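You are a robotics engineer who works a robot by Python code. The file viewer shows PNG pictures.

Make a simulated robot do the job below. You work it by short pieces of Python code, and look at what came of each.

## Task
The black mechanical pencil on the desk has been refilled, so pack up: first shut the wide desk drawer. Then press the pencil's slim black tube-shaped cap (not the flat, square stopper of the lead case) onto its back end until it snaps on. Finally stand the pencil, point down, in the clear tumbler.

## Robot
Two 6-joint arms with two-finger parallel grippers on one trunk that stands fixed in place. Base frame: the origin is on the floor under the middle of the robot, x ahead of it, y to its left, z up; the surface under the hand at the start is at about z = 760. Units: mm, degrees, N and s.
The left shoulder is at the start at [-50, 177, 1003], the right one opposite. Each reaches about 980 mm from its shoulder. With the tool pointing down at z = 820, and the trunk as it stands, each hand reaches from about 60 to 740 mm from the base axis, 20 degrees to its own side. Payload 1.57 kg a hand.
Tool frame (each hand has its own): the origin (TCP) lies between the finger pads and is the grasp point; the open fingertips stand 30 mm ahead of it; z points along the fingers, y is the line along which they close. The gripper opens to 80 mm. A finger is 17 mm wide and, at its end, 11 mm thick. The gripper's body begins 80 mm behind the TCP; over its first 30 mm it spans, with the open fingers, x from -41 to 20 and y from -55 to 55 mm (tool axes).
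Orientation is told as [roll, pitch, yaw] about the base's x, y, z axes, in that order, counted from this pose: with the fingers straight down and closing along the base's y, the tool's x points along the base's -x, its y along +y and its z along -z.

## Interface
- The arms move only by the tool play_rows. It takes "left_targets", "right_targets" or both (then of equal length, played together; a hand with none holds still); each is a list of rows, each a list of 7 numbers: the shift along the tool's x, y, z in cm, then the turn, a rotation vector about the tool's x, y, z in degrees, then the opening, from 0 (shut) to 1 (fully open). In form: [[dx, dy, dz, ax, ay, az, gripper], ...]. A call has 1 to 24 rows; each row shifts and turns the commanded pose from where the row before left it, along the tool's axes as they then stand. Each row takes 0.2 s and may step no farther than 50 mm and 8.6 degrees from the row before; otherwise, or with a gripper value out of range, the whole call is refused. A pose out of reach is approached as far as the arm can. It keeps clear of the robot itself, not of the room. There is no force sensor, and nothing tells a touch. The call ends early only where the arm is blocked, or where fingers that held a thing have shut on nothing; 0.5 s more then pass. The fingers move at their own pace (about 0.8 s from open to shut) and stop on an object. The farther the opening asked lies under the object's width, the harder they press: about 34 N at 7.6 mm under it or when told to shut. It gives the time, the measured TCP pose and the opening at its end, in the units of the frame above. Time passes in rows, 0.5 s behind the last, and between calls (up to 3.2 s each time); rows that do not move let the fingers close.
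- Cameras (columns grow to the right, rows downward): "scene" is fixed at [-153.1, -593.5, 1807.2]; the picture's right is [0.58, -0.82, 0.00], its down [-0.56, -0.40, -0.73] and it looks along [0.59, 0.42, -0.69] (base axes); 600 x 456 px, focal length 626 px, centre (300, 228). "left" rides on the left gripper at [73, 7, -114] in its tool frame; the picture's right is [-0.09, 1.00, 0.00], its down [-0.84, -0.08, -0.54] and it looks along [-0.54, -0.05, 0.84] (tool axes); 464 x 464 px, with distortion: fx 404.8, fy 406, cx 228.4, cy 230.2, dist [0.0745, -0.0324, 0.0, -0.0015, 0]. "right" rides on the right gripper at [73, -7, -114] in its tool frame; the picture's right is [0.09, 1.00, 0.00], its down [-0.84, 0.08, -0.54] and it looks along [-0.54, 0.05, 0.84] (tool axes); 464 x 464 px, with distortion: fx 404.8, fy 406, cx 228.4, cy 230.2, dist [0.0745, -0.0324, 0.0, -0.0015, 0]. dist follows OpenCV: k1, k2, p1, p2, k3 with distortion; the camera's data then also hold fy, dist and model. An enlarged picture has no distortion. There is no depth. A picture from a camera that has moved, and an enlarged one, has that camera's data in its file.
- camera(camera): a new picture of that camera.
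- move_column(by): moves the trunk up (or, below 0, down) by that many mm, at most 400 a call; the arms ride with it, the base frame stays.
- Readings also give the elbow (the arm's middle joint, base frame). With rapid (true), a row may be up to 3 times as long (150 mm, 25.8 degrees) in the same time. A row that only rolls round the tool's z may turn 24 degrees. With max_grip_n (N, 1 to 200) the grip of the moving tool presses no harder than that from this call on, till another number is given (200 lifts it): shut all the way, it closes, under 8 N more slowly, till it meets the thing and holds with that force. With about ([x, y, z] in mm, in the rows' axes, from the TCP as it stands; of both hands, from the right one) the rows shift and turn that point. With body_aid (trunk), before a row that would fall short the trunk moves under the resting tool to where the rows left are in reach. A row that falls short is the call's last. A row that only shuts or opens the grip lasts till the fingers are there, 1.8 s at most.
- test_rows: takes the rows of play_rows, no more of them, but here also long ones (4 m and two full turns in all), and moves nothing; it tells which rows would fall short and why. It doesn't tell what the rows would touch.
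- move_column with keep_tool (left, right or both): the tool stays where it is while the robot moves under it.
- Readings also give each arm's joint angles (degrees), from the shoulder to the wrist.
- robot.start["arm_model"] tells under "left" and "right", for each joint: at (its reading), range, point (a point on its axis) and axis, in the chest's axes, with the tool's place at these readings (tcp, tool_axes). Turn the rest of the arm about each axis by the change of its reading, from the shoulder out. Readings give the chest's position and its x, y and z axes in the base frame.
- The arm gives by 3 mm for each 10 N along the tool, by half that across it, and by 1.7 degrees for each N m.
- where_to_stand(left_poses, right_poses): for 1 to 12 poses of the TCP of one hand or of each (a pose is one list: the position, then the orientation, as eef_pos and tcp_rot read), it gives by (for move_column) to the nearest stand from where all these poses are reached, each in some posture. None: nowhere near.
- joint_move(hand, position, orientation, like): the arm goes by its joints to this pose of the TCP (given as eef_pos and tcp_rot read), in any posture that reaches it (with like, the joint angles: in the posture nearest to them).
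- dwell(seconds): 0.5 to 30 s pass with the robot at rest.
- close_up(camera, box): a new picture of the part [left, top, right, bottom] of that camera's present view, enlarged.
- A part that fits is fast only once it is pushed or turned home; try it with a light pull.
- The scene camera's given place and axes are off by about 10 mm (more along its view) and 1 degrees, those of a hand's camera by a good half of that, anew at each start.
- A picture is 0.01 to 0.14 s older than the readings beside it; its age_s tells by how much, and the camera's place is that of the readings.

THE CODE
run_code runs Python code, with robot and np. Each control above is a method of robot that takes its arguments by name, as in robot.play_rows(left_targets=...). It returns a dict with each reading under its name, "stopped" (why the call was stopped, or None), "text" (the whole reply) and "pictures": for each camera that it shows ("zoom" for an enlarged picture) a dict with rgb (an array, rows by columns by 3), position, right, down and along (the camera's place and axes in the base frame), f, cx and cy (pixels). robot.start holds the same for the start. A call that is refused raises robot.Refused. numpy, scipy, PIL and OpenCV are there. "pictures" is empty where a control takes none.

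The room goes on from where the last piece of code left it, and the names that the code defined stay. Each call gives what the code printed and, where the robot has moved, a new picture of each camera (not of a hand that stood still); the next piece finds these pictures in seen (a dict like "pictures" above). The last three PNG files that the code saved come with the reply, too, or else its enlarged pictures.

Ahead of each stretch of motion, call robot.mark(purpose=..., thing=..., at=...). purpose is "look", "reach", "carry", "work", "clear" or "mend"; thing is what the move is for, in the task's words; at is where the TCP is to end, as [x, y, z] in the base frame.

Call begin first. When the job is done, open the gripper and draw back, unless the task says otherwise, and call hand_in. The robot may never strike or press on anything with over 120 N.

Request:
begin()

```text
The code runs in /workdir/runs/start0.
time_s: 0.0
left_eef_pos: [556.9, 123.9, 1074.5]
left_tcp_rot: [-0.1, 0.0, -0.1]
left_finger_gap: 80.2
left_joint angles: [-5.4, 26.6, 0.0, 78.4, -0.7, 82.4, 5.4]
left_elbow: [141.7, 161.0, 1285.2]
right_eef_pos: [506.6, -246.2, 1082.1]
right_tcp_rot: [0.0, 0.1, 0.0]
right_finger_gap: 79.9
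right_joint angles: [7.7, 17.5, 0.0, 81.9, 1.0, 82.4, -7.7]
right_elbow: [94.5, -188.5, 1315.7]
trunk travel left (down, up): [-284.0, 43.0]
chest position: [-79.0, -0.9, 1006.3]
chest axes: [[0.9912, -0.0002, -0.1327], [0.0002, 1.0, 0.0], [0.1327, 0.0, 0.9912]]
at 0 s; pictures: scene, right, left
```

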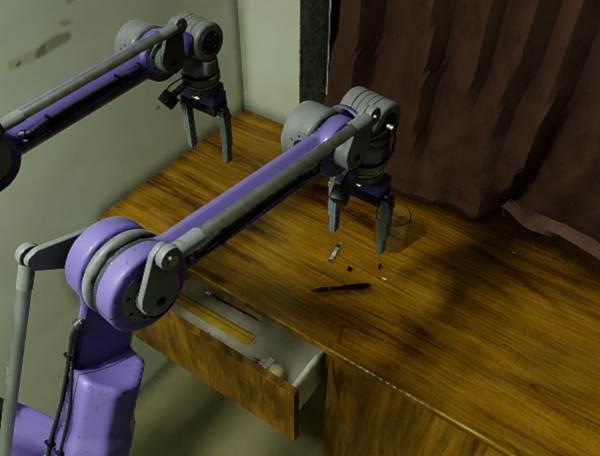

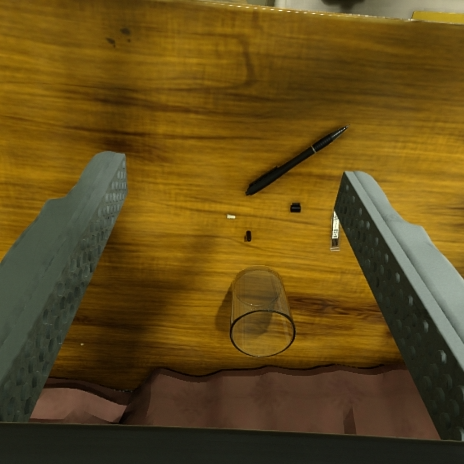

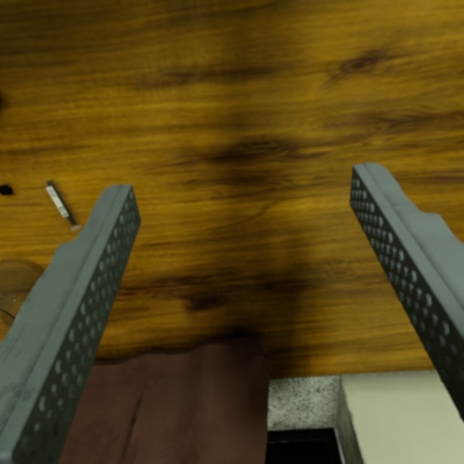

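```python
import json
from PIL import Image
S=robot.start
print(S.keys())
for k,p in S['pictures'].items():
    print(k,{a:b for a,b in p.items() if a!='rgb'})
print(S['arm_model'])
z1=robot.close_up(camera='right',box=[215,110,365,260])
z2=robot.close_up(camera='scene',box=[295,190,425,320])
z3=robot.close_up(camera='scene',box=[120,230,350,456])
print(z1['text'])
for i,z in enumerate([z1,z2,z3]):
    p=z['pictures']['zoom']; print(p['rgb'].shape,{a:b for a,b in p.items() if a!='rgb'})
```

```text
dict_keys(['stopped', 'text', 'time_s', 'left_eef_pos', 'left_tcp_rot', 'left_finger_gap', 'left_joint angles', 'left_elbow', 'right_eef_pos', 'right_tcp_rot', 'right_finger_gap', 'right_joint angles', 'right_elbow', 'trunk travel left (down, up)', 'chest position', 'chest axes', 'pictures', 'arm_model'])
scene {'position': array([-153.1, -593.5, 1807.2]), 'right': array([ 0.577 , -0.8167,  0.    ]), 'down': array([-0.561 , -0.3963, -0.7268]), 'along': array([ 0.5936,  0.4194, -0.6869]), 'f': 626.4, 'cx': 300.0, 'cy': 228.0, 'age_s': 0.019}
right {'position': array([ 434.9, -252.3, 1197.1]), 'right': array([-0.0914,  0.9958,  0.0012]), 'down': array([0.8363, 0.0761, 0.543 ]), 'along': array([ 0.5406,  0.0507, -0.8397]), 'f': 404.8, 'cx': 228.4, 'cy': 230.2, 'fy': 406.0, 'dist': array([ 0.0745, -0.0324,  0.    , -0.0015,  0.    ]), 'model': 'radial', 'age_s': 0.044}
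left {'position': array([ 482.9,  129.7, 1189.7]), 'right': array([9.170e-02, 9.958e-01, 1.000e-04]), 'down': array([ 0.8366, -0.0771,  0.5424]), 'along': array([ 0.54  , -0.0496, -0.8401]), 'f': 404.8, 'cx': 228.4, 'cy': 230.2, 'fy': 406.0, 'dist': array([ 0.0745, -0.0324,  0.    , -0.0015,  0.    ]), 'model': 'radial', 'age_s': 0.016}
{'left': {'at': [-5.39, 26.56, 0.0, 78.38, -0.72, 82.4, 5.43], 'range': [[-129.0, 129.0], [-52.0, 84.0], [0.0, 0.0], [28.0, 167.0], [-164.0, 164.0], [-115.0, 115.0], [-172.0, 172.0]], 'point': [[30.0, 176.6, -161.9], [30.0, 176.6, 0.0], [75.8, 172.2, 92.1], [182.8, 162.1, 307.0], [491.7, 133.0, 370.8], [591.3, 123.6, 370.8], [599.9, 123.6, 306.4]], 'axis': [[0.0, 0.0, 1.0], [0.0, 0.0, 0.0], [0.0, 0.0, 0.0], [0.0, 0.0, 0.0], [-0.9956, 0.094, 0.0], [0.094, 0.9955, 0.0125], [-0.1328, 0.0001, 0.9912]], 'slides': [False, False, False, False, False, False, False], 'tcp': [620.5, 123.6, 152.7], 'tool_axes': [[-0.9912, 0.0002, -0.1328], [0.0002, 1.0, 0.0], [0.1328, -0.0001, -0.9912]]}, 'right': {'at': [7.66, 17.52, 0.0, 81.95, 1.03, 82.43, -7.72], 'range': [[-129.0, 129.0], [-52.0, 84.0], [0.0, 0.0], [28.0, 167.0], [-164.0, 164.0], [-115.0, 115.0], [-172.0, 172.0]], 'point': [[30.0, -176.6, -161.9], [30.0, -176.6, 0.0], [60.7, -180.7, 98.2], [132.4, -190.3, 327.3], [443.3, -232.2, 371.7], [542.4, -245.5, 371.7], [551.0, -245.5, 307.2]], 'axis': [[0.0, 0.0, -1.0], [0.0, 0.0, 0.0], [0.0, 0.0, 0.0], [0.0, 0.0, 0.0], [0.9911, -0.1334, 0.0], [0.1334, 0.9909, 0.0179], [0.133, 0.0001, -0.9911]], 'slides': [False, False, False, False, False, False, False], 'tcp': [571.7, -245.5, 153.6], 'tool_axes': [[-0.9911, 0.0002, -0.133], [0.0002, 1.0, 0.0001], [0.133, 0.0001, -0.9911]]}}
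3.11 times; it has an f, cx and cy of its own
(464, 464, 3) {'position': array([ 434.9, -252.3, 1197.1]), 'right': array([-0.0914,  0.9958,  0.0012]), 'down': array([0.8363, 0.0761, 0.543 ]), 'along': array([ 0.5406,  0.0507, -0.8397]), 'f': 1259.7, 'cx': 41.6, 'cy': 371.0, 'age_s': 0.044}
(456, 600, 3) {'position': array([-153.1, -593.5, 1807.2]), 'right': array([ 0.577 , -0.8167,  0.    ]), 'down': array([-0.561 , -0.3963, -0.7268]), 'along': array([ 0.5936,  0.4194, -0.6869]), 'f': 2197.3, 'cx': 89.5, 'cy': 133.3, 'age_s': 0.019}
(456, 600, 3) {'position': array([-153.1, -593.5, 1807.2]), 'right': array([ 0.577 , -0.8167,  0.    ]), 'down': array([-0.561 , -0.3963, -0.7268]), 'along': array([ 0.5936,  0.4194, -0.6869]), 'f': 1263.9, 'cx': 431.2, 'cy': -4.0, 'age_s': 0.019}
at 0 s; pictures: 002_zoom.png, 003_zoom.png, 004_zoom.png
```

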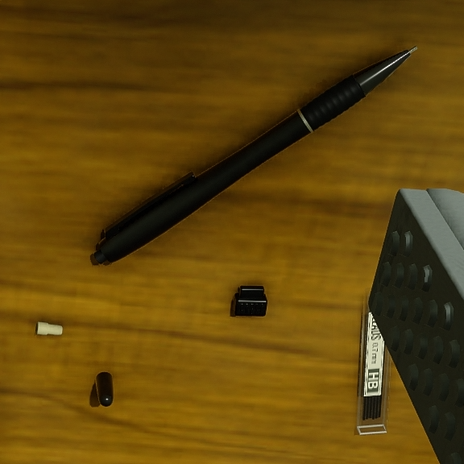

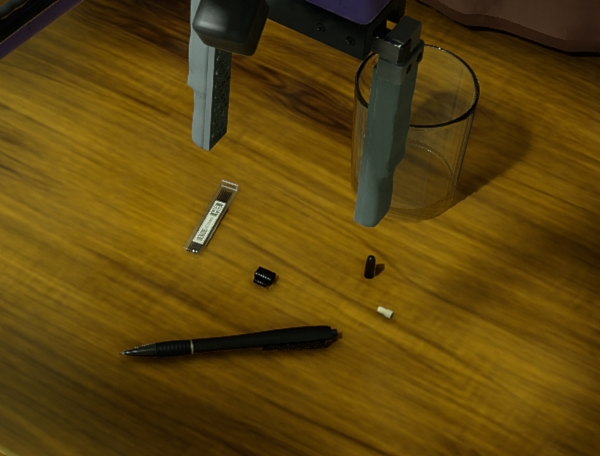

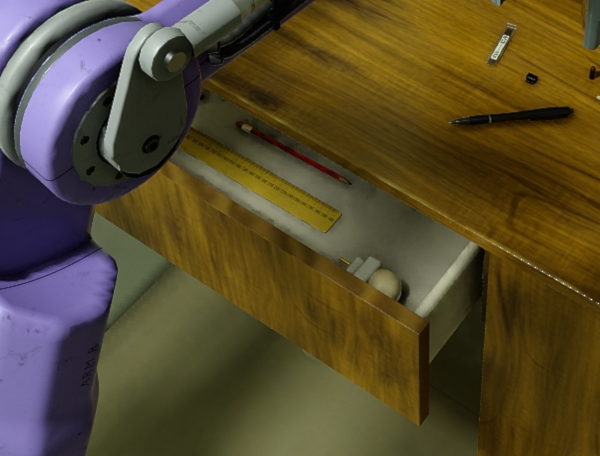

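```python
import cv2
from scipy.spatial.transform import Rotation as Rot
def ray(p,u,v):
    if 'dist' in p:
        K=np.array([[p['f'],0,p['cx']],[0,p.get('fy',p['f']),p['cy']],[0,0,1]])
        x,y=cv2.undistortPoints(np.array([[[u,v]]],float),K,np.array(p['dist']))[0,0]
    else:
        x=(u-p['cx'])/p['f'];y=(v-p['cy'])/p.get('fy',p['f'])
    d=x*p['right']+y*p['down']+p['along']
    return np.array(p['position'],float),d/np.linalg.norm(d)
def onz(p,u,v,z):
    o,d=ray(p,u,v);return o+d*(z-o[2])/d[2]
def proj(p,X):
    d=np.array(X,float)-p['position'];c=np.array([d@p['right'],d@p['down'],d@p['along']])
    if 'dist' in p:
        K=np.array([[p['f'],0,p['cx']],[0,p.get('fy',p['f']),p['cy']],[0,0,1]])
        return cv2.projectPoints(c[None],np.zeros(3),np.zeros(3),K,np.array(p['dist']))[0][0,0]
    return np.array([p['cx']+p['f']*c[0]/c[2],p['cy']+p['f']*c[1]/c[2]])
def tri(*obs):
    A=np.zeros((3,3));b=np.zeros(3);rs=[]
    for p,u,v in obs:
        o,d=ray(p,u,v);M=np.eye(3)-np.outer(d,d);A+=M;b+=M@o;rs.append((o,M))
    X=np.linalg.solve(A,b)
    return X,[round(float(np.linalg.norm(M@(X-o))),2) for o,M in rs]
np.set_printoptions(precision=2,suppress=True)
def zoom(cam,box):
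    return robot.close_up(camera=cam,box=box)['pictures']['zoom']
Z1,Z2,Z3=[z['pictures']['zoom'] for z in (z1,z2,z3)]
Za=zoom('right',[220,175,290,245])
Zb=zoom('scene',[340,250,406,300])
Zc=zoom('right',[270,110,350,190])
```

```text
at 0 s; pictures: 005_zoom.png, 006_zoom.png, 007_zoom.png
```

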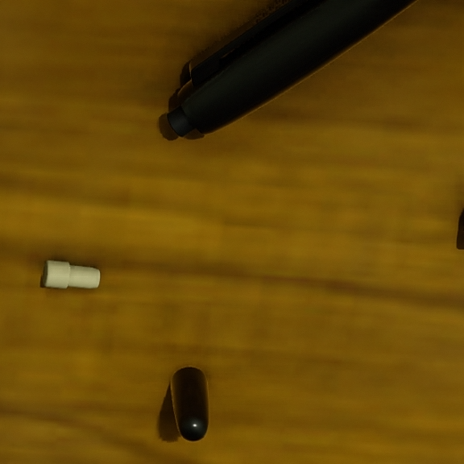

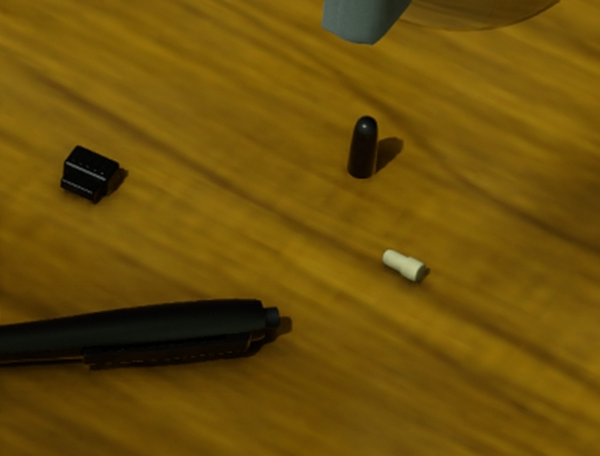

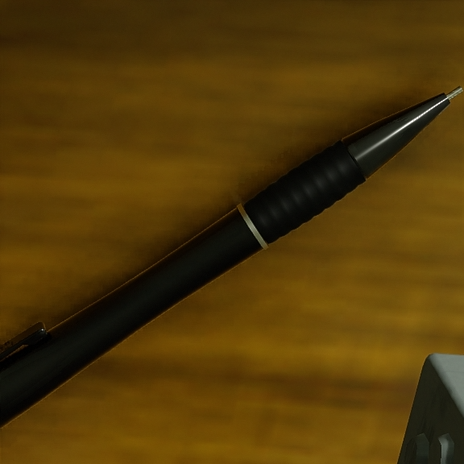

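```python
P0=S['pictures']
print('tip',tri((Z1,417,47),(Z2,120,354)))
print('back',tri((Za,171,125),(Zb,277,317)))
print('eraser',tri((Za,72,275),(Zb,404,265)))
print('captop',tri((Za,193,430),(Zb,367,121)))
print('capbase',tri((Za,189,383),(Zb,362,168)))
print('stopper',tri((Z1,251,301),(Zb,90,172)))
for z in (755,760,765):
    print(z,'tip',onz(Z1,417,47,z+4),onz(Z2,120,354,z+4),'back',onz(Za,171,125,z+6),onz(Zb,277,317,z+6),'cap',onz(Za,189,383,z),onz(Zb,362,168,z))
print('desk edge', [onz(Z3,u,v,760) for u,v in [(205,83),(483,237),(598,300)]])
print('desk edge r', [onz(P0['right'],u,v,760) for u,v in [(200,1),(330,12),(463,24)]])
Zl=zoom('left',[0,160,100,260])
Zt=zoom('right',[210,255,320,365])
Zd=zoom('scene',[250,320,350,456])
```

```text
tip (array([ 543.26, -127.9 ,  837.79]), [4.11, 4.11])
back (array([ 619.29, -219.98,  847.08]), [2.86, 2.86])
eraser (array([ 652.68, -232.38,  840.03]), [4.9, 4.9])
captop (array([ 663.18, -213.52,  866.22]), [5.55, 5.55])
capbase (array([ 665.62, -212.94,  848.71]), [5.08, 5.08])
stopper (array([ 615.83, -173.36,  869.89]), [1.09, 1.09])
755 tip [ 568.37 -105.57  759.  ] [599.03 -85.53 759.  ] back [ 661.68 -209.73  761.  ] [ 691.38 -188.24  761.  ] cap [ 721.32 -199.06  755.  ] [ 751.63 -177.97  755.  ]
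760 tip [ 566.85 -107.25  764.  ] [595.44 -87.95 764.  ] back [ 659.08 -210.22  766.  ] [ 687.34 -190.18  766.  ] cap [ 718.08 -199.66  760.  ] [ 747.33 -179.94  760.  ]
765 tip [ 565.32 -108.92  769.  ] [591.85 -90.37 769.  ] back [ 656.48 -210.71  771.  ] [ 683.31 -192.12  771.  ] cap [ 714.85 -200.26  765.  ] [ 743.03 -181.92  765.  ]
desk edge [array([488.81, 171.42, 760.  ]), array([ 494.23, -199.78,  760.  ]), array([ 496.83, -330.64,  760.  ])]
desk edge r [array([ 467.13, -275.08,  760.  ]), array([ 465.1 , -152.87,  760.  ]), array([465.18, -25.48, 760.  ])]
at 0 s; pictures: 008_zoom.png, 009_zoom.png, 010_zoom.png
```

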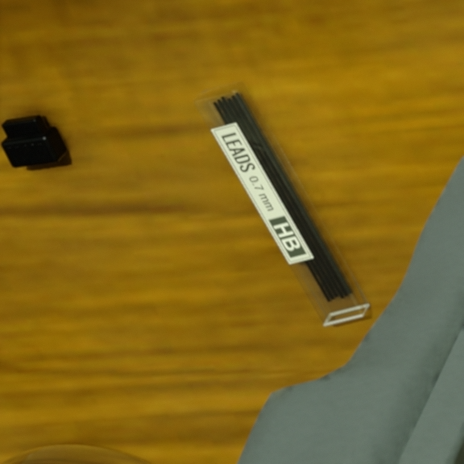

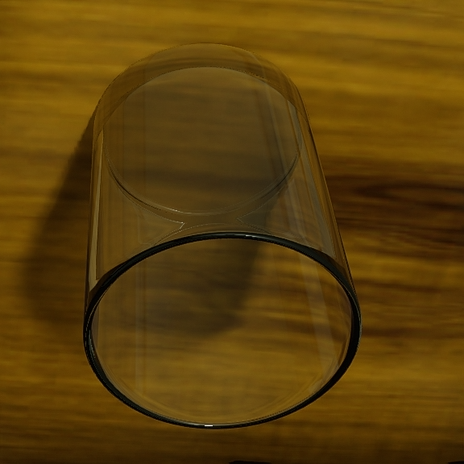

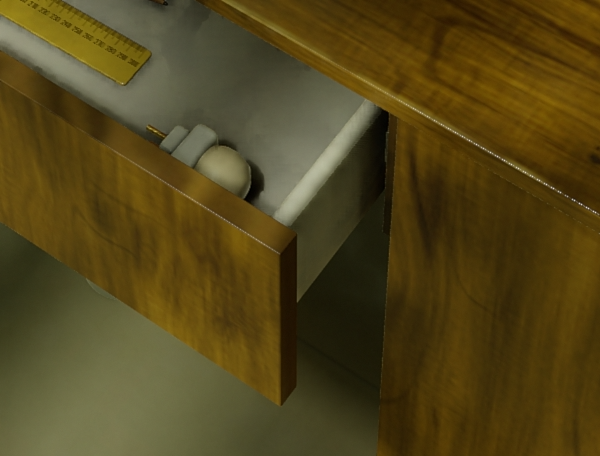

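```python
print('case end',tri((Z1,371,431),(Zl,347,314)))
print('HB',tri((Z1,373,381),(Zl,288,237)))
print('stopper',tri((Z1,251,301),(Zl,34,142)))
print('HB scene',onz(Z2,216,210,764),onz(Z1,373,381,764),onz(Zl,288,237,764))
print('left far edge',[onz(P0['left'],u,v,760) for u,v in [(270,379),(433,371)]])
print('scene far edge',[onz(P0['scene'],u,v,760) for u,v in [(245,110),(283,124)]])
im=Image.fromarray(P0['scene']['rgb']).resize((1500,1140),Image.LANCZOS);im.save('a.png')
Ze=zoom('scene',[80,200,280,380])
Zf=zoom('right',[264,0,464,100])
```

```text
case end (array([735.55, -83.27, 760.74]), [1.77, 1.77])
HB (array([708.63, -89.69, 764.24]), [2.15, 2.15])
stopper (array([ 677.16, -146.11,  761.69]), [2.18, 2.18])
HB scene [736.27 -68.37 764.  ] [706.25 -89.82 764.  ] [711.19 -90.56 764.  ]
left far edge [array([1052.79,  145.72,  760.  ]), array([1052.61,  403.32,  760.  ])]
scene far edge [array([1081.9 ,  483.74,  760.  ]), array([1088.02,  344.83,  760.  ])]
at 0 s; pictures: a.png
```

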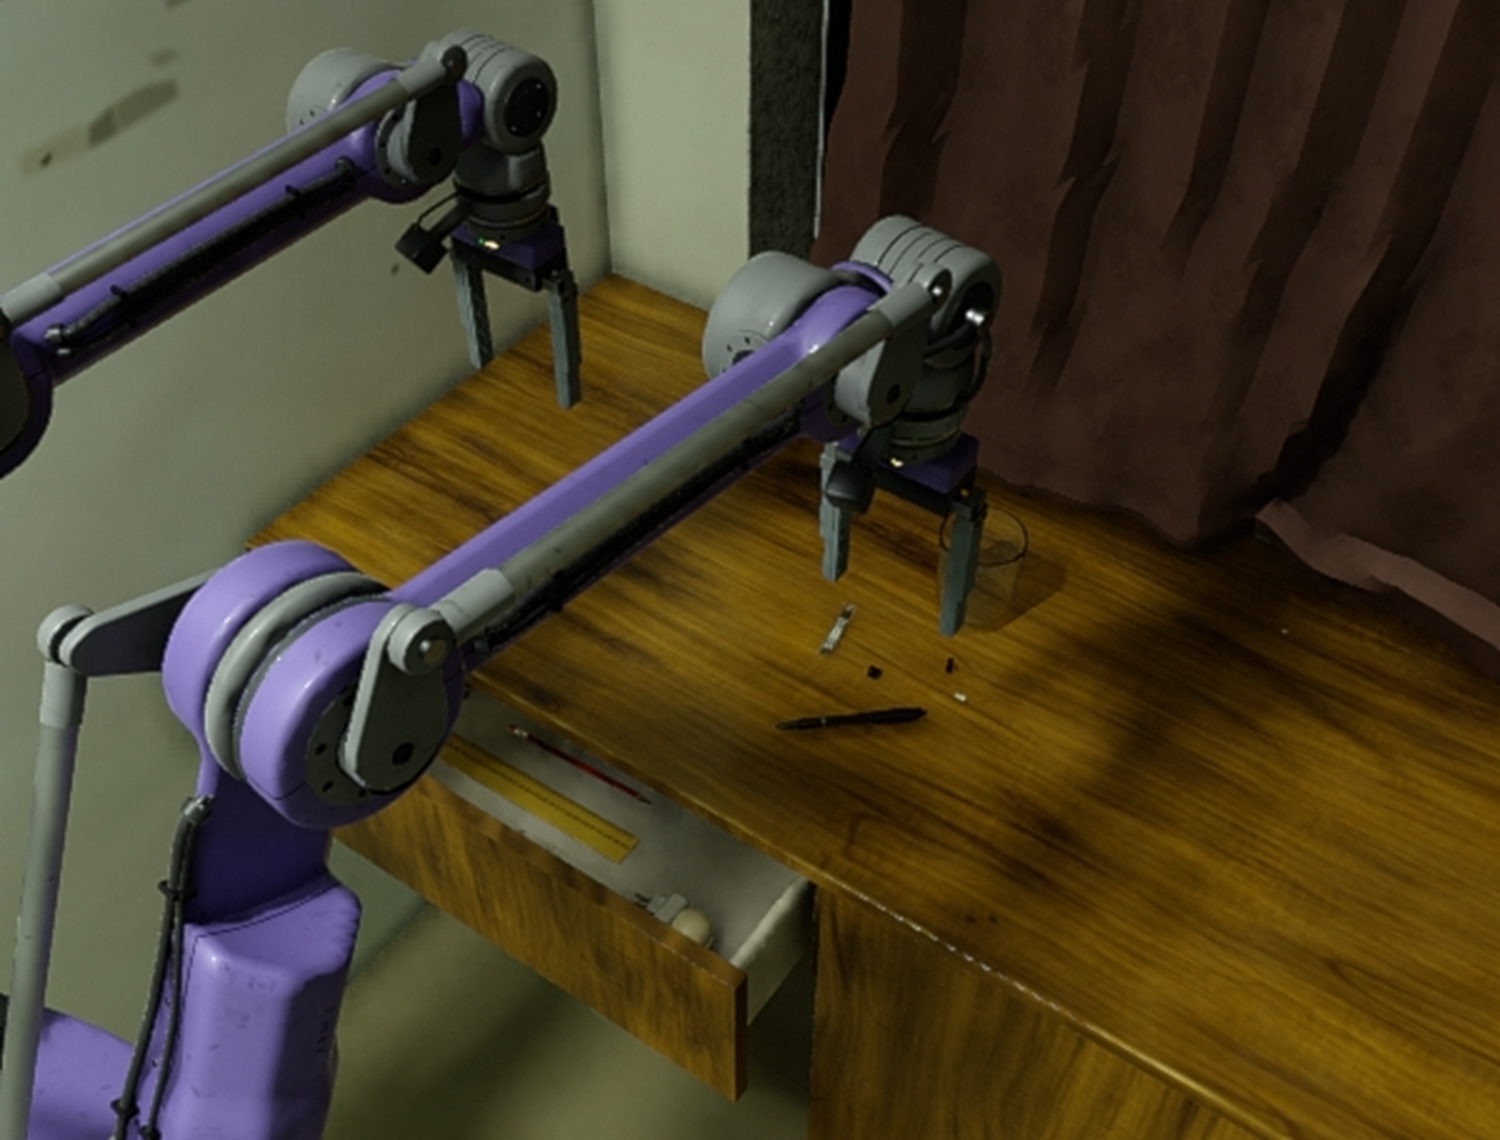

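```python
Zg=zoom('scene',[165,105,265,181])
Zh=zoom('scene',[315,195,415,271])
Ze=zoom('scene',[110,230,270,352])
```

```text
at 0 s; pictures: 013_zoom.png, 014_zoom.png, 015_zoom.png
```

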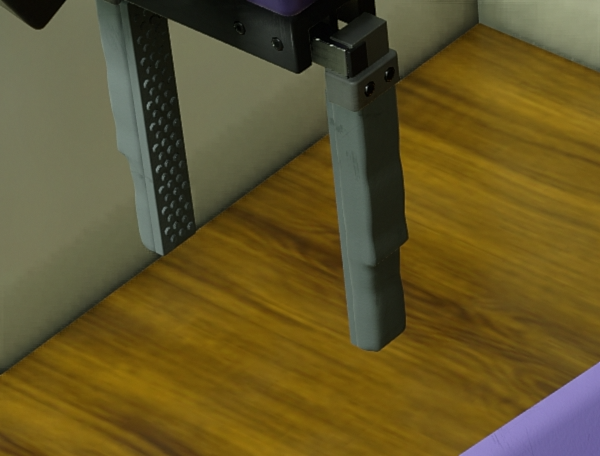

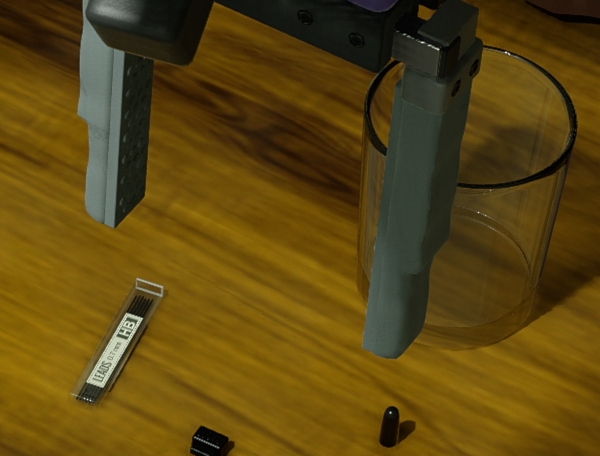

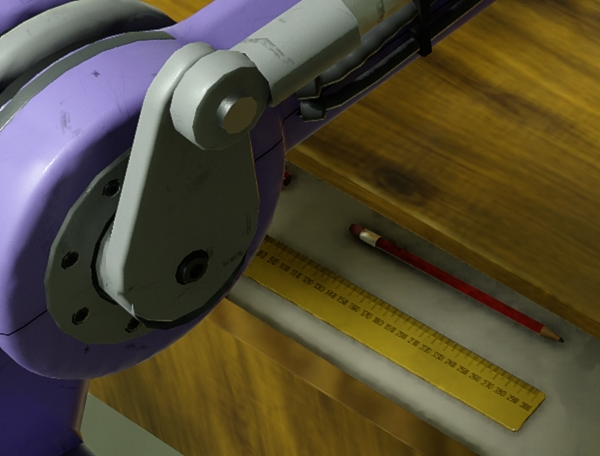

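```python
from scipy.optimize import least_squares
def fixs(p,x):
    q=dict(p);R=Rot.from_rotvec(np.radians(x[3:6])).as_matrix()
    q['position']=p['position']+x[:3]
    for k in('right','down','along'):q[k]=R@p[k]
    return q
ob=[(Zg,163,255,[556.9-8.5,163.9,1044.5],1),(Zg,195,232,[556.9+8.5,163.9,1044.5],1),
(Zh,115,228,[506.6-8.5,-206.2,1052.1],1),(Zh,145,195,[506.6+8.5,-206.2,1052.1],1),
(Zh,128,328,[708.6,-89.7,764.2],4),(Zh,150,288,[735.5,-83.3,762],4),(Z2,120,354,[568.8,-107.2,764],4),(Zb,362,168,[720,-199.7,760],4)]
def res(x):
    r=[]
    for p,u,v,X,s in ob:
        o,d=ray(fixs(p,x),u,v);r+=list(np.cross(np.array(X)-o,d)/s)
    return np.r_[r,x[:3]/10,x[3:]/1]
xs=least_squares(res,np.zeros(6)).x;print(xs,res(xs))
F=lambda p:fixs(p,xs)
print('desk edge', [onz(F(Z3),u,v,760) for u,v in [(205,83),(483,237),(598,300)]])
print('desk corner',onz(F(P0['scene']),98,218,760))
def onplane(p,u,v,n,X0):
    o,d=ray(p,u,v);n=np.array(n,float);return o+d*((np.array(X0,float)-o)@n)/(d@n)
for z in (725,735,740):
    c=onz(F(Zd),282,253,z);print(z,'front top corner',c,'back',onz(F(Zd),296,235,z),'bottom',onplane(F(Zd),282,405,[1,0,0],c),'left',onz(F(Ze),205,319,z))
for x in (467,475,485):
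    print('cab edge',x,onplane(F(Zd),396,118,[1,0,0],[x,0,0]),onplane(F(Zd),378,450,[1,0,0],[x,0,0]))
# tumbler
def circ(P):
    P=np.array(P)[:,:2];A=np.c_[2*P,np.ones(len(P))];s=np.linalg.lstsq(A,(P**2).sum(1),rcond=None)[0];return s[:2],np.sqrt(s[2]+s[0]**2+s[1]**2)
for z in (850,860,870,880):
    print(z,circ([onz(Zt,u,v,z) for u,v in [(83,335),(225,232),(361,320),(210,429)]]),circ([onz(F(Zh),u,v,z) for u,v in [(363,105),(490,46),(578,128),(470,188)]]))
print('base',circ([onz(Zt,u,v,760) for u,v in [(95,115),(130,67),(200,42),(270,63),(303,105)]]),circ([onz(F(Zh),u,v,760) for u,v in [(359,285),(450,349),(500,340),(535,305)]]))
```

```text
[-6.82 -2.99 -5.88 -0.28  0.56 -0.32] [ 0.05 -0.33 -0.29 -0.06  0.38  0.32 -0.03 -0.37 -0.22  0.13  0.11  0.18
 -0.05  0.03 -0.02 -0.17  0.38  0.04 -0.06 -0.24 -0.15  0.06  0.3   0.17
 -0.68 -0.3  -0.59 -0.28  0.56 -0.32]
desk edge [array([466.33, 148.49, 760.  ]), array([ 470.69, -216.55,  760.  ]), array([ 472.9 , -345.53,  760.  ])]
desk corner [470.98 446.09 760.  ]
725 front top corner [ 363.96 -215.74  725.  ] back [ 378.25 -215.6   725.  ] bottom [ 363.96 -214.    541.39] left [362.68 127.73 725.  ]
735 front top corner [ 359.09 -219.28  735.  ] back [ 373.25 -219.14  735.  ] bottom [ 359.09 -217.56  553.09] left [357.83 121.   735.  ]
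740 front top corner [ 356.66 -221.05  740.  ] back [ 370.75 -220.91  740.  ] bottom [ 356.66 -219.34  558.95] left [355.4  117.64 740.  ]
cab edge 467 [ 467.   -226.49  745.87] [ 467.   -225.82  321.56]
cab edge 475 [ 475.   -221.77  732.4 ] [ 475.   -221.09  302.67]
cab edge 485 [ 485.   -215.87  715.57] [ 485.   -215.18  279.07]
850 (array([ 804.52, -176.05]), np.float64(40.37969506614583)) (array([ 802.89, -177.  ]), np.float64(39.90417875646531))
860 (array([ 793.87, -178.24]), np.float64(39.21635035089704)) (array([ 792.77, -181.41]), np.float64(39.484717186712665))
870 (array([ 783.22, -180.44]), np.float64(38.05300563564453)) (array([ 782.65, -185.82]), np.float64(39.06525561693578))
880 (array([ 772.57, -182.64]), np.float64(36.88966092041807)) (array([ 772.53, -190.23]), np.float64(38.64579404716634))
base (array([ 802.94, -177.27]), np.float64(34.98550825601055)) (array([ 802.65, -177.44]), np.float64(34.47547233871664))
at 0 s; pictures: none, as the robot has not moved
```

```python
R0=np.diag([-1.,1,-1])
def RM(rpy): return Rot.from_euler('xyz',rpy,degrees=True).as_matrix()@R0
def RPY(R): return Rot.from_matrix(R@R0.T).as_euler('xyz',degrees=True)
def pose(p,rpy): return (np.array(p,float),RM(rpy))
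def meas(r,h): return pose(r[h+'_eef_pos'],r[h+'_tcp_rot'])
def row(a,b,g):
    return list(a[1].T@(b[0]-a[0])/10)+list(np.degrees(Rot.from_matrix(a[1].T@b[1]).as_rotvec()))+[g]
cmd={h:meas(S,h) for h in('left','right')};grip={'left':1.,'right':1.}
def test(h,ps):
    rows=[];a=cmd[h]
    for b in ps: rows.append([float(x) for x in row(a,b,grip[h])]);a=b
    r=robot.test_rows(**{h+'_targets':rows});print(r['text']);return r
r=test('left',[pose([340,110,860],[0,-20,0]),pose([320,110,720],[0,-25,0]),pose([460,110,715],[0,-38,0])])
print(r.keys())
for name,h,ps in [('L cap','left',[[705,-190,790,0,-40,-35],[650,-120,950,0,-40,-40]]),
 ('R pen','right',[[630,-178,791,0,0,-48],[650,-120,900,0,-89,45],[783,-180,880,0,-89,10]]),
 ('R cap','right',[[705,-205,790,0,-40,20],[650,-120,950,0,-40,35]]),
 ('L pen','left',[[630,-178,791,0,0,-48],[650,-120,900,0,-89,-50],[785,-167,880,0,-89,-30]])]:
    print(name,robot.where_to_stand(**{h+'_poses':ps})['text'])
```

```text
left hand would fall short: row 2, 3 (row 2: joint 3 at its end (1 is at the shoulder); short by 53.0 mm and 2.0 degrees; the last pose is in reach with the trunk moved by -50.0 mm; with body_aid the robot looks for a place from which the rows are in reach)
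dict_keys(['stopped', 'text', 'left hand would fall short', 'pictures'])
L cap by: 0.0
R pen by: 0.0
R cap by: 0.0
L pen by: None
at 0 s; pictures: scene
```

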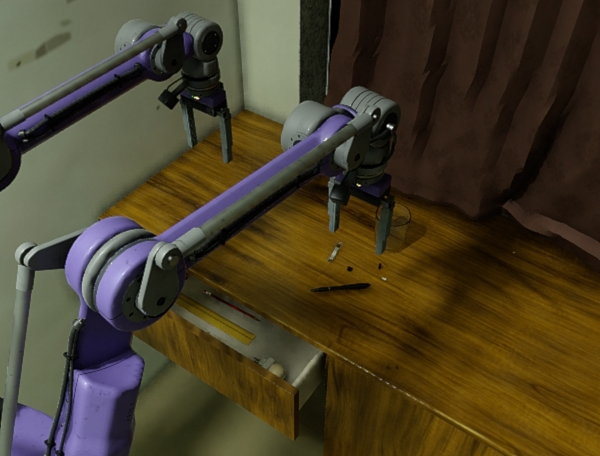

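```python
from scipy.interpolate import PchipInterpolator, CubicSpline
from scipy.spatial.transform import RotationSpline, Slerp
def curve(ps,vmax,wmax):
    L=[max(np.linalg.norm(b[0]-a[0])/vmax,np.degrees(Rot.from_matrix(a[1].T@b[1]).magnitude())/wmax,1e-3) for a,b in zip(ps,ps[1:])]
    t=np.r_[0,np.cumsum(L)]
    fp=PchipInterpolator(t,np.array([p[0] for p in ps]));fr=Slerp(t,Rot.from_matrix(np.array([p[1] for p in ps])))
    return t[-1],lambda s:(fp(min(s*t[-1],t[-1])),fr(min(s*t[-1],t[-1])).as_matrix())
def plan(ways,g=None,vmax=36,wmax=7,n=None):
    g=g or {};cs={h:curve([cmd[h]]+ps,vmax,wmax) for h,ps in ways.items()}
    if n is None: n=int(np.ceil(max(c[0] for c in cs.values())+1.8))
    w=np.array([min(1,(i+1)/2.8,(n-i)/2.8) for i in range(n)]);s=np.cumsum(w)/w.sum()
    out={}
    for h,(T,f) in cs.items():
        a=cmd[h];rows=[]
        for k,si in enumerate(s):
            gg=g.get(h,grip[h]); gg=gg(si) if callable(gg) else gg
            b=f(si);rows.append([float(x) for x in row(a,b,gg)]);a=b
        out[h]=rows
    return out
def report(r,hs=('left','right')):
    for h in hs:
        m=meas(r,h);print(h,r[h+'_eef_pos'],r[h+'_tcp_rot'],'gap',r[h+'_finger_gap'],'err',m[0]-cmd[h][0],np.degrees(Rot.from_matrix(m[1]@cmd[h][1].T).as_rotvec()),'q',r[h+'_joint angles'])
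    print('t',r['time_s'],'stopped',r['stopped'],'chest',r.get('chest position'))
def go(ways,g=None,dry=False,kw={},**k):
    global last
    out=plan(ways,g,**k);args={h+'_targets':r for h,r in out.items()}
    for h,r in out.items():
        r=np.array(r);print(h,len(r),'rows, max step',np.linalg.norm(r[:,:3],axis=1).max().round(2),np.linalg.norm(r[:,3:6],axis=1).max().round(2))
    t=robot.test_rows(**args)
    bad=[v for k_,v in t.items() if 'fall short' in k_ and v and 'row ' in str(v) and 'no row' not in str(v)]
    if dry or bad: print(t['text']);return None
    last=robot.play_rows(**args,**kw)
    for h in ways: cmd[h]=ways[h][-1];grip[h]=out[h][-1][6]
    report(last,list(ways));return last
r=test('left',[pose([335,105,860],[0,-10,0]),pose([325,105,735],[0,-10,0]),pose([400,105,730],[0,-24,0]),pose([455,105,728],[0,-32,0]),pose([430,90,860],[0,-32,0]),pose([705,-190,790],[0,-40,-35]),pose([620,-80,950],[0,-40,-45])])
print({k:v for k,v in r.items() if k!='pictures'})
r=test('right',[pose([640,-190,880],[0,15,-48]),pose([625,-172,792],[0,15,-48]),pose([620,-160,880],[0,-30,0]),pose([620,-110,880],[0,-75,45]),pose([790,-190,960],[0,-75,45]),pose([790,-190,860],[0,-55,45])])
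r=test('right',[pose([640,-190,870],[0,22,-48]),pose([627,-175,792],[0,22,-48])])
go({'left':[pose([400,110,970],[0,-7,0]),pose([330,105,830],[0,-10,0])]},{'left':0},dry=True)
```

```text
every row is in reach
{'stopped': None, 'text': 'every row is in reach', 'every row is in reach': ''}
every row is in reach
every row is in reach
left 12 rows, max step 3.61 1.26
every row is in reach
at 0 s; pictures: scene
```

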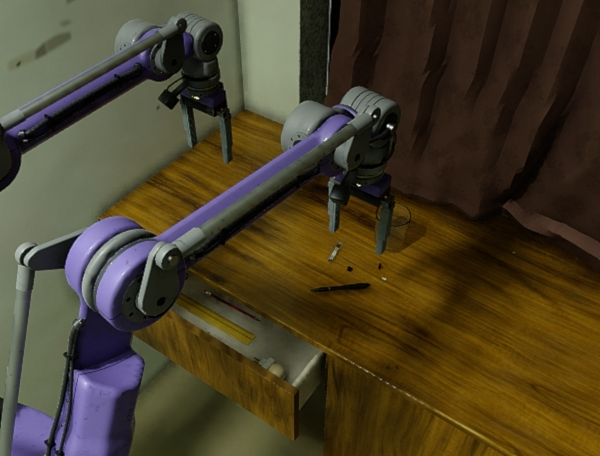

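```python
def go(ways,g=None,dry=False,kw={},**k):
    global last
    out=plan(ways,g,**k);args={h+'_targets':r for h,r in out.items()}
    for h,r in out.items():
        r=np.array(r);print(h,len(r),'rows, max step',np.linalg.norm(r[:,:3],axis=1).max().round(2),np.linalg.norm(r[:,3:6],axis=1).max().round(2))
    t=robot.test_rows(**args)
    if dry or 'every row is in reach' not in t['text']: print(t['text']);return None
    last=robot.play_rows(**args,**kw)
    for h in ways: cmd[h]=ways[h][-1];grip[h]=out[h][-1][6]
    report(last);return last
robot.mark(purpose='reach',thing='wide desk drawer',at=[325,105,735])
r1=go({'left':[pose([405,110,975],[0,-7,0]),pose([325,105,830],[0,-10,0])]},{'left':0.3})
print(r1['text'],r1['pictures'].keys())
```

```text
left 12 rows, max step 3.59 1.32
left [325.3, 104.3, 830.8] [0.0, -10.0, 0.1] gap 24.3 err [ 0.3 -0.7  0.8] [0.  0.  0.1] q [-12.5, 7.0, 0.0, 142.3, -4.0, 72.8, 13.2]
right [506.5, -246.2, 1082.2] [0.0, 0.1, 0.0] gap 79.9 err [-0.1  0.   0.1] [0. 0. 0.] q [7.7, 17.5, 0.0, 82.0, 1.0, 82.4, -7.7]
t 2.9 stopped None chest [-79.1, -0.9, 1006.3]
time_s: 2.9
left_eef_pos: [325.3, 104.3, 830.8]
left_tcp_rot: [0.0, -10.0, 0.1]
left_finger_gap: 24.3
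left_joint angles: [-12.5, 7.0, 0.0, 142.3, -4.0, 72.8, 13.2]
left_elbow: [36.2, 171.0, 1335.1]
right_eef_pos: [506.5, -246.2, 1082.2]
right_tcp_rot: [0.0, 0.1, 0.0]
right_finger_gap: 79.9
right_joint angles: [7.7, 17.5, 0.0, 82.0, 1.0, 82.4, -7.7]
right_elbow: [94.5, -188.5, 1315.7]
left joints allow a turn about the tool's z of: [180.0, -160.0]
trunk travel left (down, up): [-284.0, 43.0]
chest position: [-79.1, -0.9, 1006.3]
chest axes: [[0.9912, 0.0, -0.1326], [0.0, 1.0, 0.0], [0.1326, 0.0, 0.9912]] dict_keys([])
at 3 s; pictures: scene, left
```

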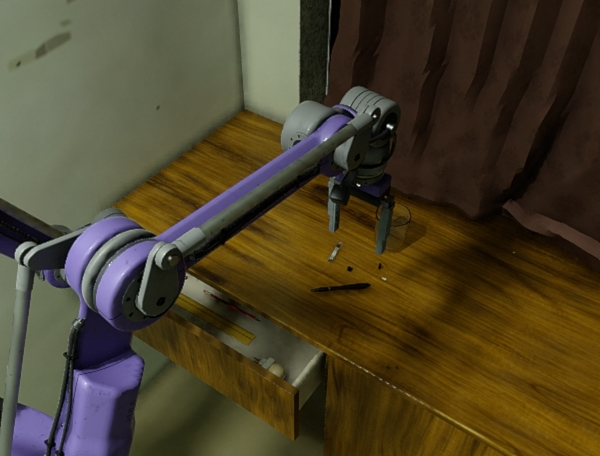

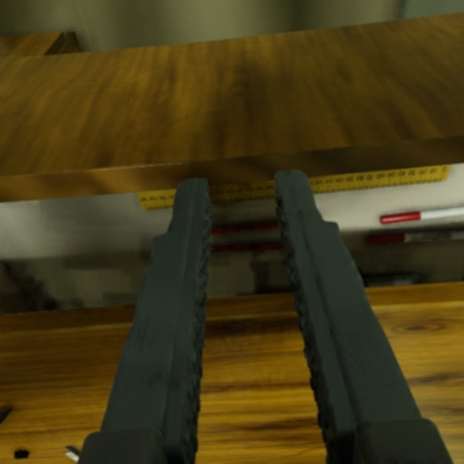

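```python
L1=seen['left']
for z in(730,735,740):print(z,[onz(L1,u,v,z) for u,v in[(20,174),(160,165),(440,138)]],[onz(L1,u,v,z) for u,v in[(20,200),(160,190),(440,165)]])
print('bottom',[onplane(L1,u,v,[1,0,0],[359,0,0]) for u,v in[(80,53),(400,19)]])
print('desk lower edge',[onplane(L1,u,v,[1,0,0],[468,0,0]) for u,v in[(20,313),(250,295),(440,282)]])
Zi=zoom('left',[340,250,464,350]);Zj=zoom('left',[0,0,140,100]);Zk=zoom('scene',[290,325,390,401])
```

```text
730 [array([360.95, -19.87, 730.  ]), array([362.29,  61.66, 730.  ]), array([361.06, 219.74, 730.  ])] [array([379.44, -28.18, 730.  ]), array([380.12,  57.94, 730.  ]), array([379.32, 224.52, 730.  ])]
735 [array([357.76, -16.64, 735.  ]), array([359.06,  62.86, 735.  ]), array([357.86, 217.  , 735.  ])] [array([375.78, -24.73, 735.  ]), array([376.44,  59.23, 735.  ]), array([375.67, 221.66, 735.  ])]
740 [array([354.56, -13.4 , 740.  ]), array([355.82,  64.07, 740.  ]), array([354.66, 214.26, 740.  ])] [array([372.12, -21.29, 740.  ]), array([372.77,  60.53, 740.  ]), array([372.01, 218.8 , 740.  ])]
bottom [array([359.  , -30.92, 540.95]), array([359.  , 257.76, 537.62])]
desk lower edge [array([468.  , -60.95, 747.2 ]), array([468. , 107.7, 746.5]), array([468.  , 240.99, 745.85])]
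at 3 s; pictures: 030_zoom.png, 031_zoom.png, 032_zoom.png
```

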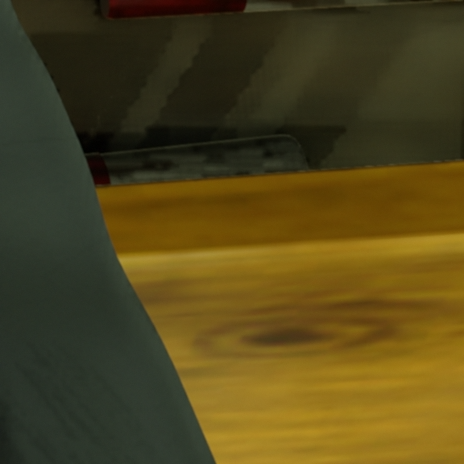

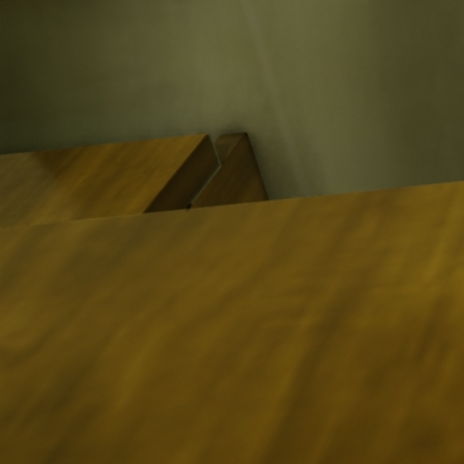

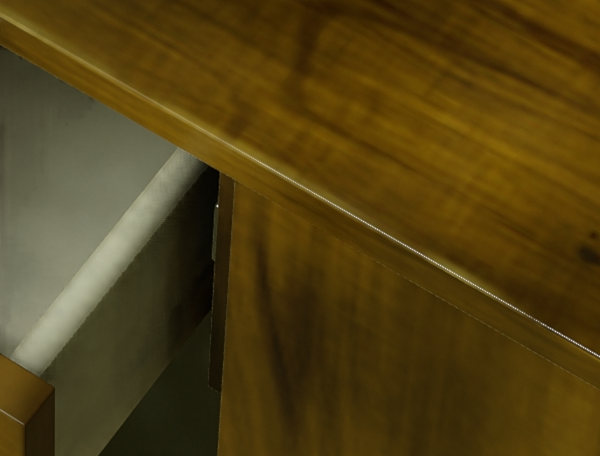

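```python
print(onz(Zi,300,243,760),onplane(Zi,300,171,[1,0,0],onz(Zi,300,243,760)))
go({'left':[pose([327,105,765],[0,-10,0]),pose([336,105,733],[0,-12,0])]})
robot.mark(purpose='work',thing='wide desk drawer',at=[446,105,728])
r2=go({'left':[pose([446,105,728],[0,-30,0])]},vmax=11)
Zk2=zoom('scene',[290,325,390,401])
```

```text
[471.59 223.07 760.  ] [471.59 228.81 743.72]
left 5 rows, max step 3.09 1.33
left [332.7, 105.6, 731.1] [0.1, -12.2, 0.1] gap 24.3 err [-3.3  0.6 -1.9] [ 0.1  -0.2   0.12] q [-11.9, 30.0, 0.0, 166.1, -4.4, 70.7, 12.7]
right [506.6, -246.2, 1082.1] [0.0, 0.1, 0.0] gap 79.9 err [0. 0. 0.] [0. 0. 0.] q [7.7, 17.5, 0.0, 81.9, 1.0, 82.4, -7.7]
t 4.3 stopped None chest [-79.0, -1.0, 1006.3]
left 12 rows, max step 1.09 1.77
left [443.1, 103.9, 729.3] [0.1, -30.0, 0.0] gap 24.3 err [-2.9 -1.1  1.3] [0.09 0.   0.05] q [-10.5, 37.6, 0.0, 163.5, -8.1, 53.2, 13.1]
right [506.3, -246.3, 1082.2] [0.0, 0.1, 0.0] gap 79.9 err [-0.3 -0.1  0.1] [0. 0. 0.] q [7.7, 17.5, 0.0, 82.0, 1.0, 82.4, -7.7]
t 7.0 stopped None chest [-79.3, -0.9, 1006.3]
at 7 s; pictures: scene, left, 037_zoom.png
```

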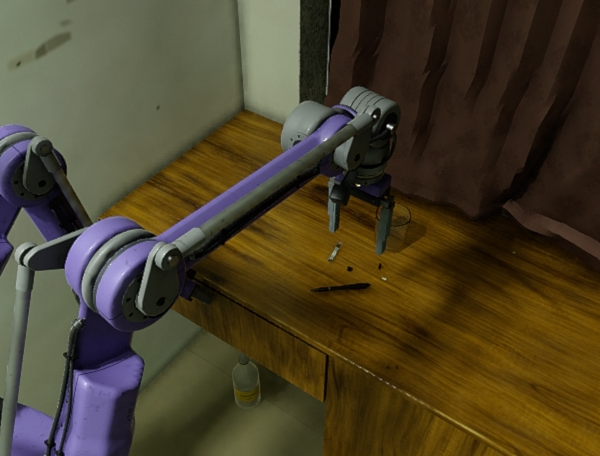

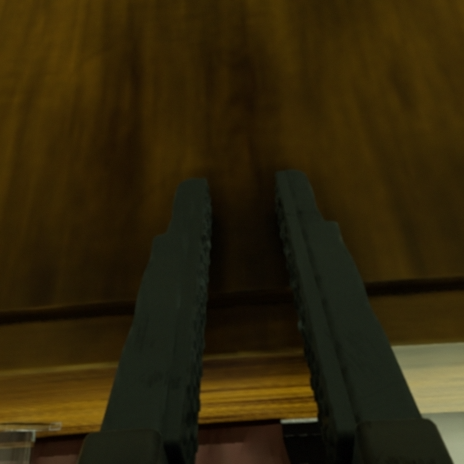

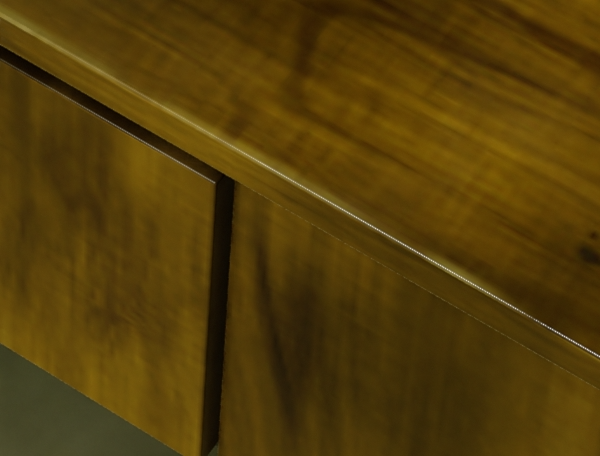

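```python
for z in (738,742):print(onz(F(Zk),23,423,z),onz(F(Zk2),216,182,z),onz(F(Zk2),234,181,z+2))
L2=seen['left']
print(tri((L2,250,352),(L1,250,314)),tri((L2,250,305),(L1,250,295)))
print(onz(L2,250,352,760),onplane(L2,250,291,[1,0,0],[465.5,0,0]))
```

```text
[ 356.69 -219.14  738.  ] [ 468.37 -219.56  738.  ] [ 470.98 -225.01  740.  ]
[ 354.75 -220.55  742.  ] [ 466.01 -220.97  742.  ] [ 468.6  -226.41  744.  ]
(array([465.41, 106.98, 764.75]), [0.18, 0.18]) (array([465.21, 108.06, 748.69]), [0.33, 0.33])
[490.95 106.64 760.  ] [465.5  108.78 743.43]
at 7 s; pictures: none, as the robot has not moved
```

```python
robot.mark(purpose='work',thing='wide desk drawer',at=[451,105,728])
r2=go({'left':[pose([451,105,728],[0,-30,0])]},n=2)
Zk3=zoom('scene',[290,325,390,401])
```

```text
left 2 rows, max step 0.25 0.0
left [450.9, 105.1, 728.9] [0.1, -30.0, 0.0] gap 23.8 err [-0.1  0.1  0.9] [0.09 0.   0.05] q [-10.3, 37.7, 0.0, 162.4, -8.0, 53.3, 12.9]
right [506.4, -246.3, 1082.2] [0.0, 0.1, 0.0] gap 79.9 err [-0.2 -0.1  0.1] [0. 0. 0.] q [7.7, 17.5, 0.0, 81.9, 1.0, 82.4, -7.7]
t 7.9 stopped None chest [-79.2, -0.9, 1006.3]
at 8 s; pictures: scene, left, 041_zoom.png
```

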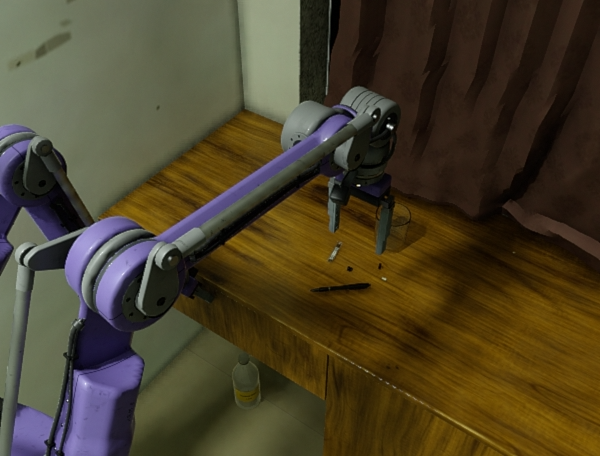

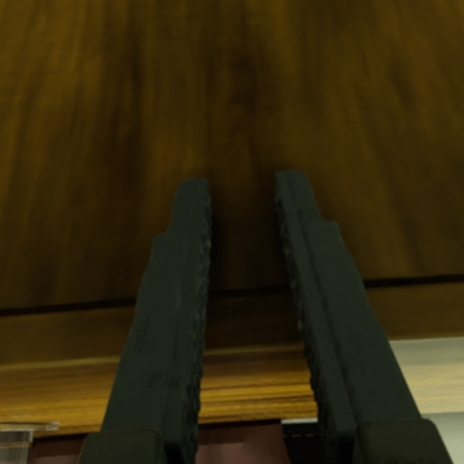

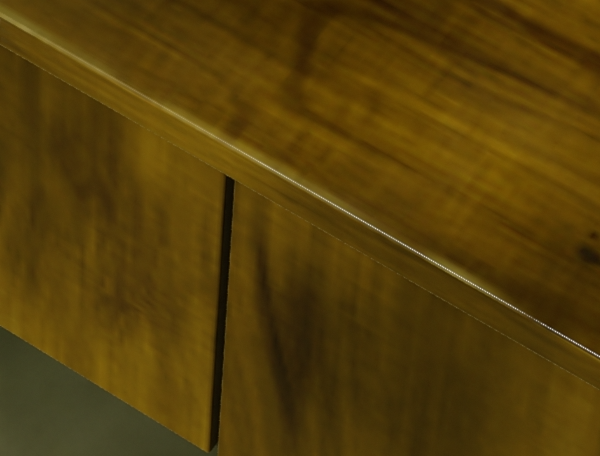

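```python
robot.mark(purpose='work',thing='wide desk drawer',at=[455,105,728])
r2=go({'left':[pose([455,105,728],[0,-30,0])]},n=2)
Zk4=zoom('scene',[290,325,390,401])
def gray(p):return cv2.cvtColor(p['rgb'],cv2.COLOR_RGB2GRAY).astype(np.float32)
for Z in(Zk2,Zk3,Zk4):
    g=gray(Z)[295:305,200:240].mean(0);print(np.round(g).astype(int))
c=robot.camera(camera='left');print(c.keys(),c['text'],c['pictures']['left']['position'])
```

```text
left 2 rows, max step 0.2 0.0
left [453.6, 105.8, 729.8] [0.2, -29.7, 0.0] gap 24.1 err [-1.4  0.8  1.8] [0.17 0.3  0.1 ] q [-10.2, 37.7, 0.0, 162.0, -7.9, 53.4, 12.8]
right [506.1, -246.4, 1082.2] [0.0, 0.1, 0.0] gap 79.9 err [-0.5 -0.2  0.1] [0. 0. 0.] q [7.7, 17.5, 0.0, 81.9, 1.0, 82.4, -7.7]
t 8.6 stopped None chest [-80.4, -0.2, 1007.4]
[61 61 61 60 60 58 57 51 42 30 20 20 20 20 19 17 16 16 15 14 13 12 11 11
 11 10 13 27 40 43 46 49 53 55 56 56 56 56 56 55]
[73 72 71 70 70 69 68 68 66 66 65 65 63 62 61 59 52 42 26 15 16 15 15 14
 14 12 21 52 63 62 63 64 66 66 66 66 65 63 62 61]
[78 77 76 74 73 73 72 71 70 69 68 68 67 67 66 65 63 61 55 45 30 14 12 13
 14 13 23 58 68 65 65 66 68 68 67 66 65 65 62 62]
dict_keys(['stopped', 'text', 'taken', 'pictures']) taken [333.8 110.8 791.7]
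at 9 s; pictures: scene, 045_zoom.png
```

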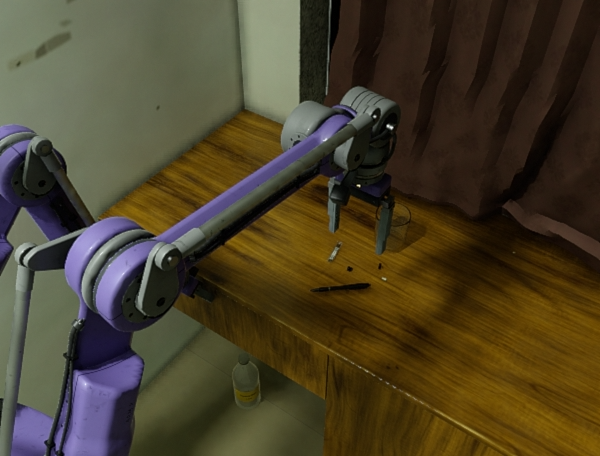

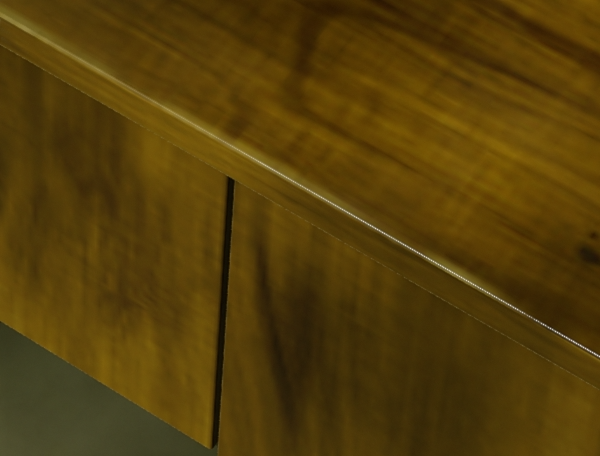

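```python
robot.mark(purpose='clear',thing='wide desk drawer',at=[425,98,825])
go({'left':[pose([428,104,752],[0,-31,0]),pose([425,98,825],[0,-33,-5])]})
robot.mark(purpose='reach',thing='black mechanical pencil',at=[620,-165,791])
r3=go({'left':[pose([480,65,870],[0,-37,-20]),pose([565,0,875],[0,-40,-40])],
       'right':[pose([585,-190,960],[0,0,-32]),pose([620,-165,850],[0,0,-48])]},{'right':0.38})
```

```text
left 5 rows, max step 3.11 2.56
left [423.0, 97.1, 827.3] [-0.2, -33.1, -4.6] gap 24.2 err [-2.  -0.9  2.3] [-0.18 -0.09  0.29] q [-11.2, 16.4, 0.0, 149.9, -6.1, 49.8, 8.6]
right [506.6, -246.2, 1082.0] [0.0, 0.1, 0.0] gap 79.9 err [ 0.   0.  -0.1] [0. 0. 0.] q [7.7, 17.5, 0.0, 82.0, 1.0, 82.4, -7.7]
t 10.1 stopped None chest [-79.1, 0.5, 1006.7]
left 10 rows, max step 2.38 4.46
right 10 rows, max step 3.5 6.75
left [563.7, -1.1, 876.2] [0.3, -39.7, -40.0] gap 24.2 err [-1.3 -1.1  1.2] [0.37 0.08 0.19] q [-10.1, 26.8, 0.0, 128.4, 23.1, 49.3, -40.3]
right [623.0, -165.6, 851.2] [0.2, -0.1, -47.9] gap 30.5 err [ 3.  -0.6  1.2] [ 0.06 -0.22  0.1 ] q [-1.0, 46.8, 0.0, 104.4, -0.1, 82.2, 48.9]
t 12.5 stopped None chest [-79.3, 0.3, 1006.7]
at 12 s; pictures: scene, right, left
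```

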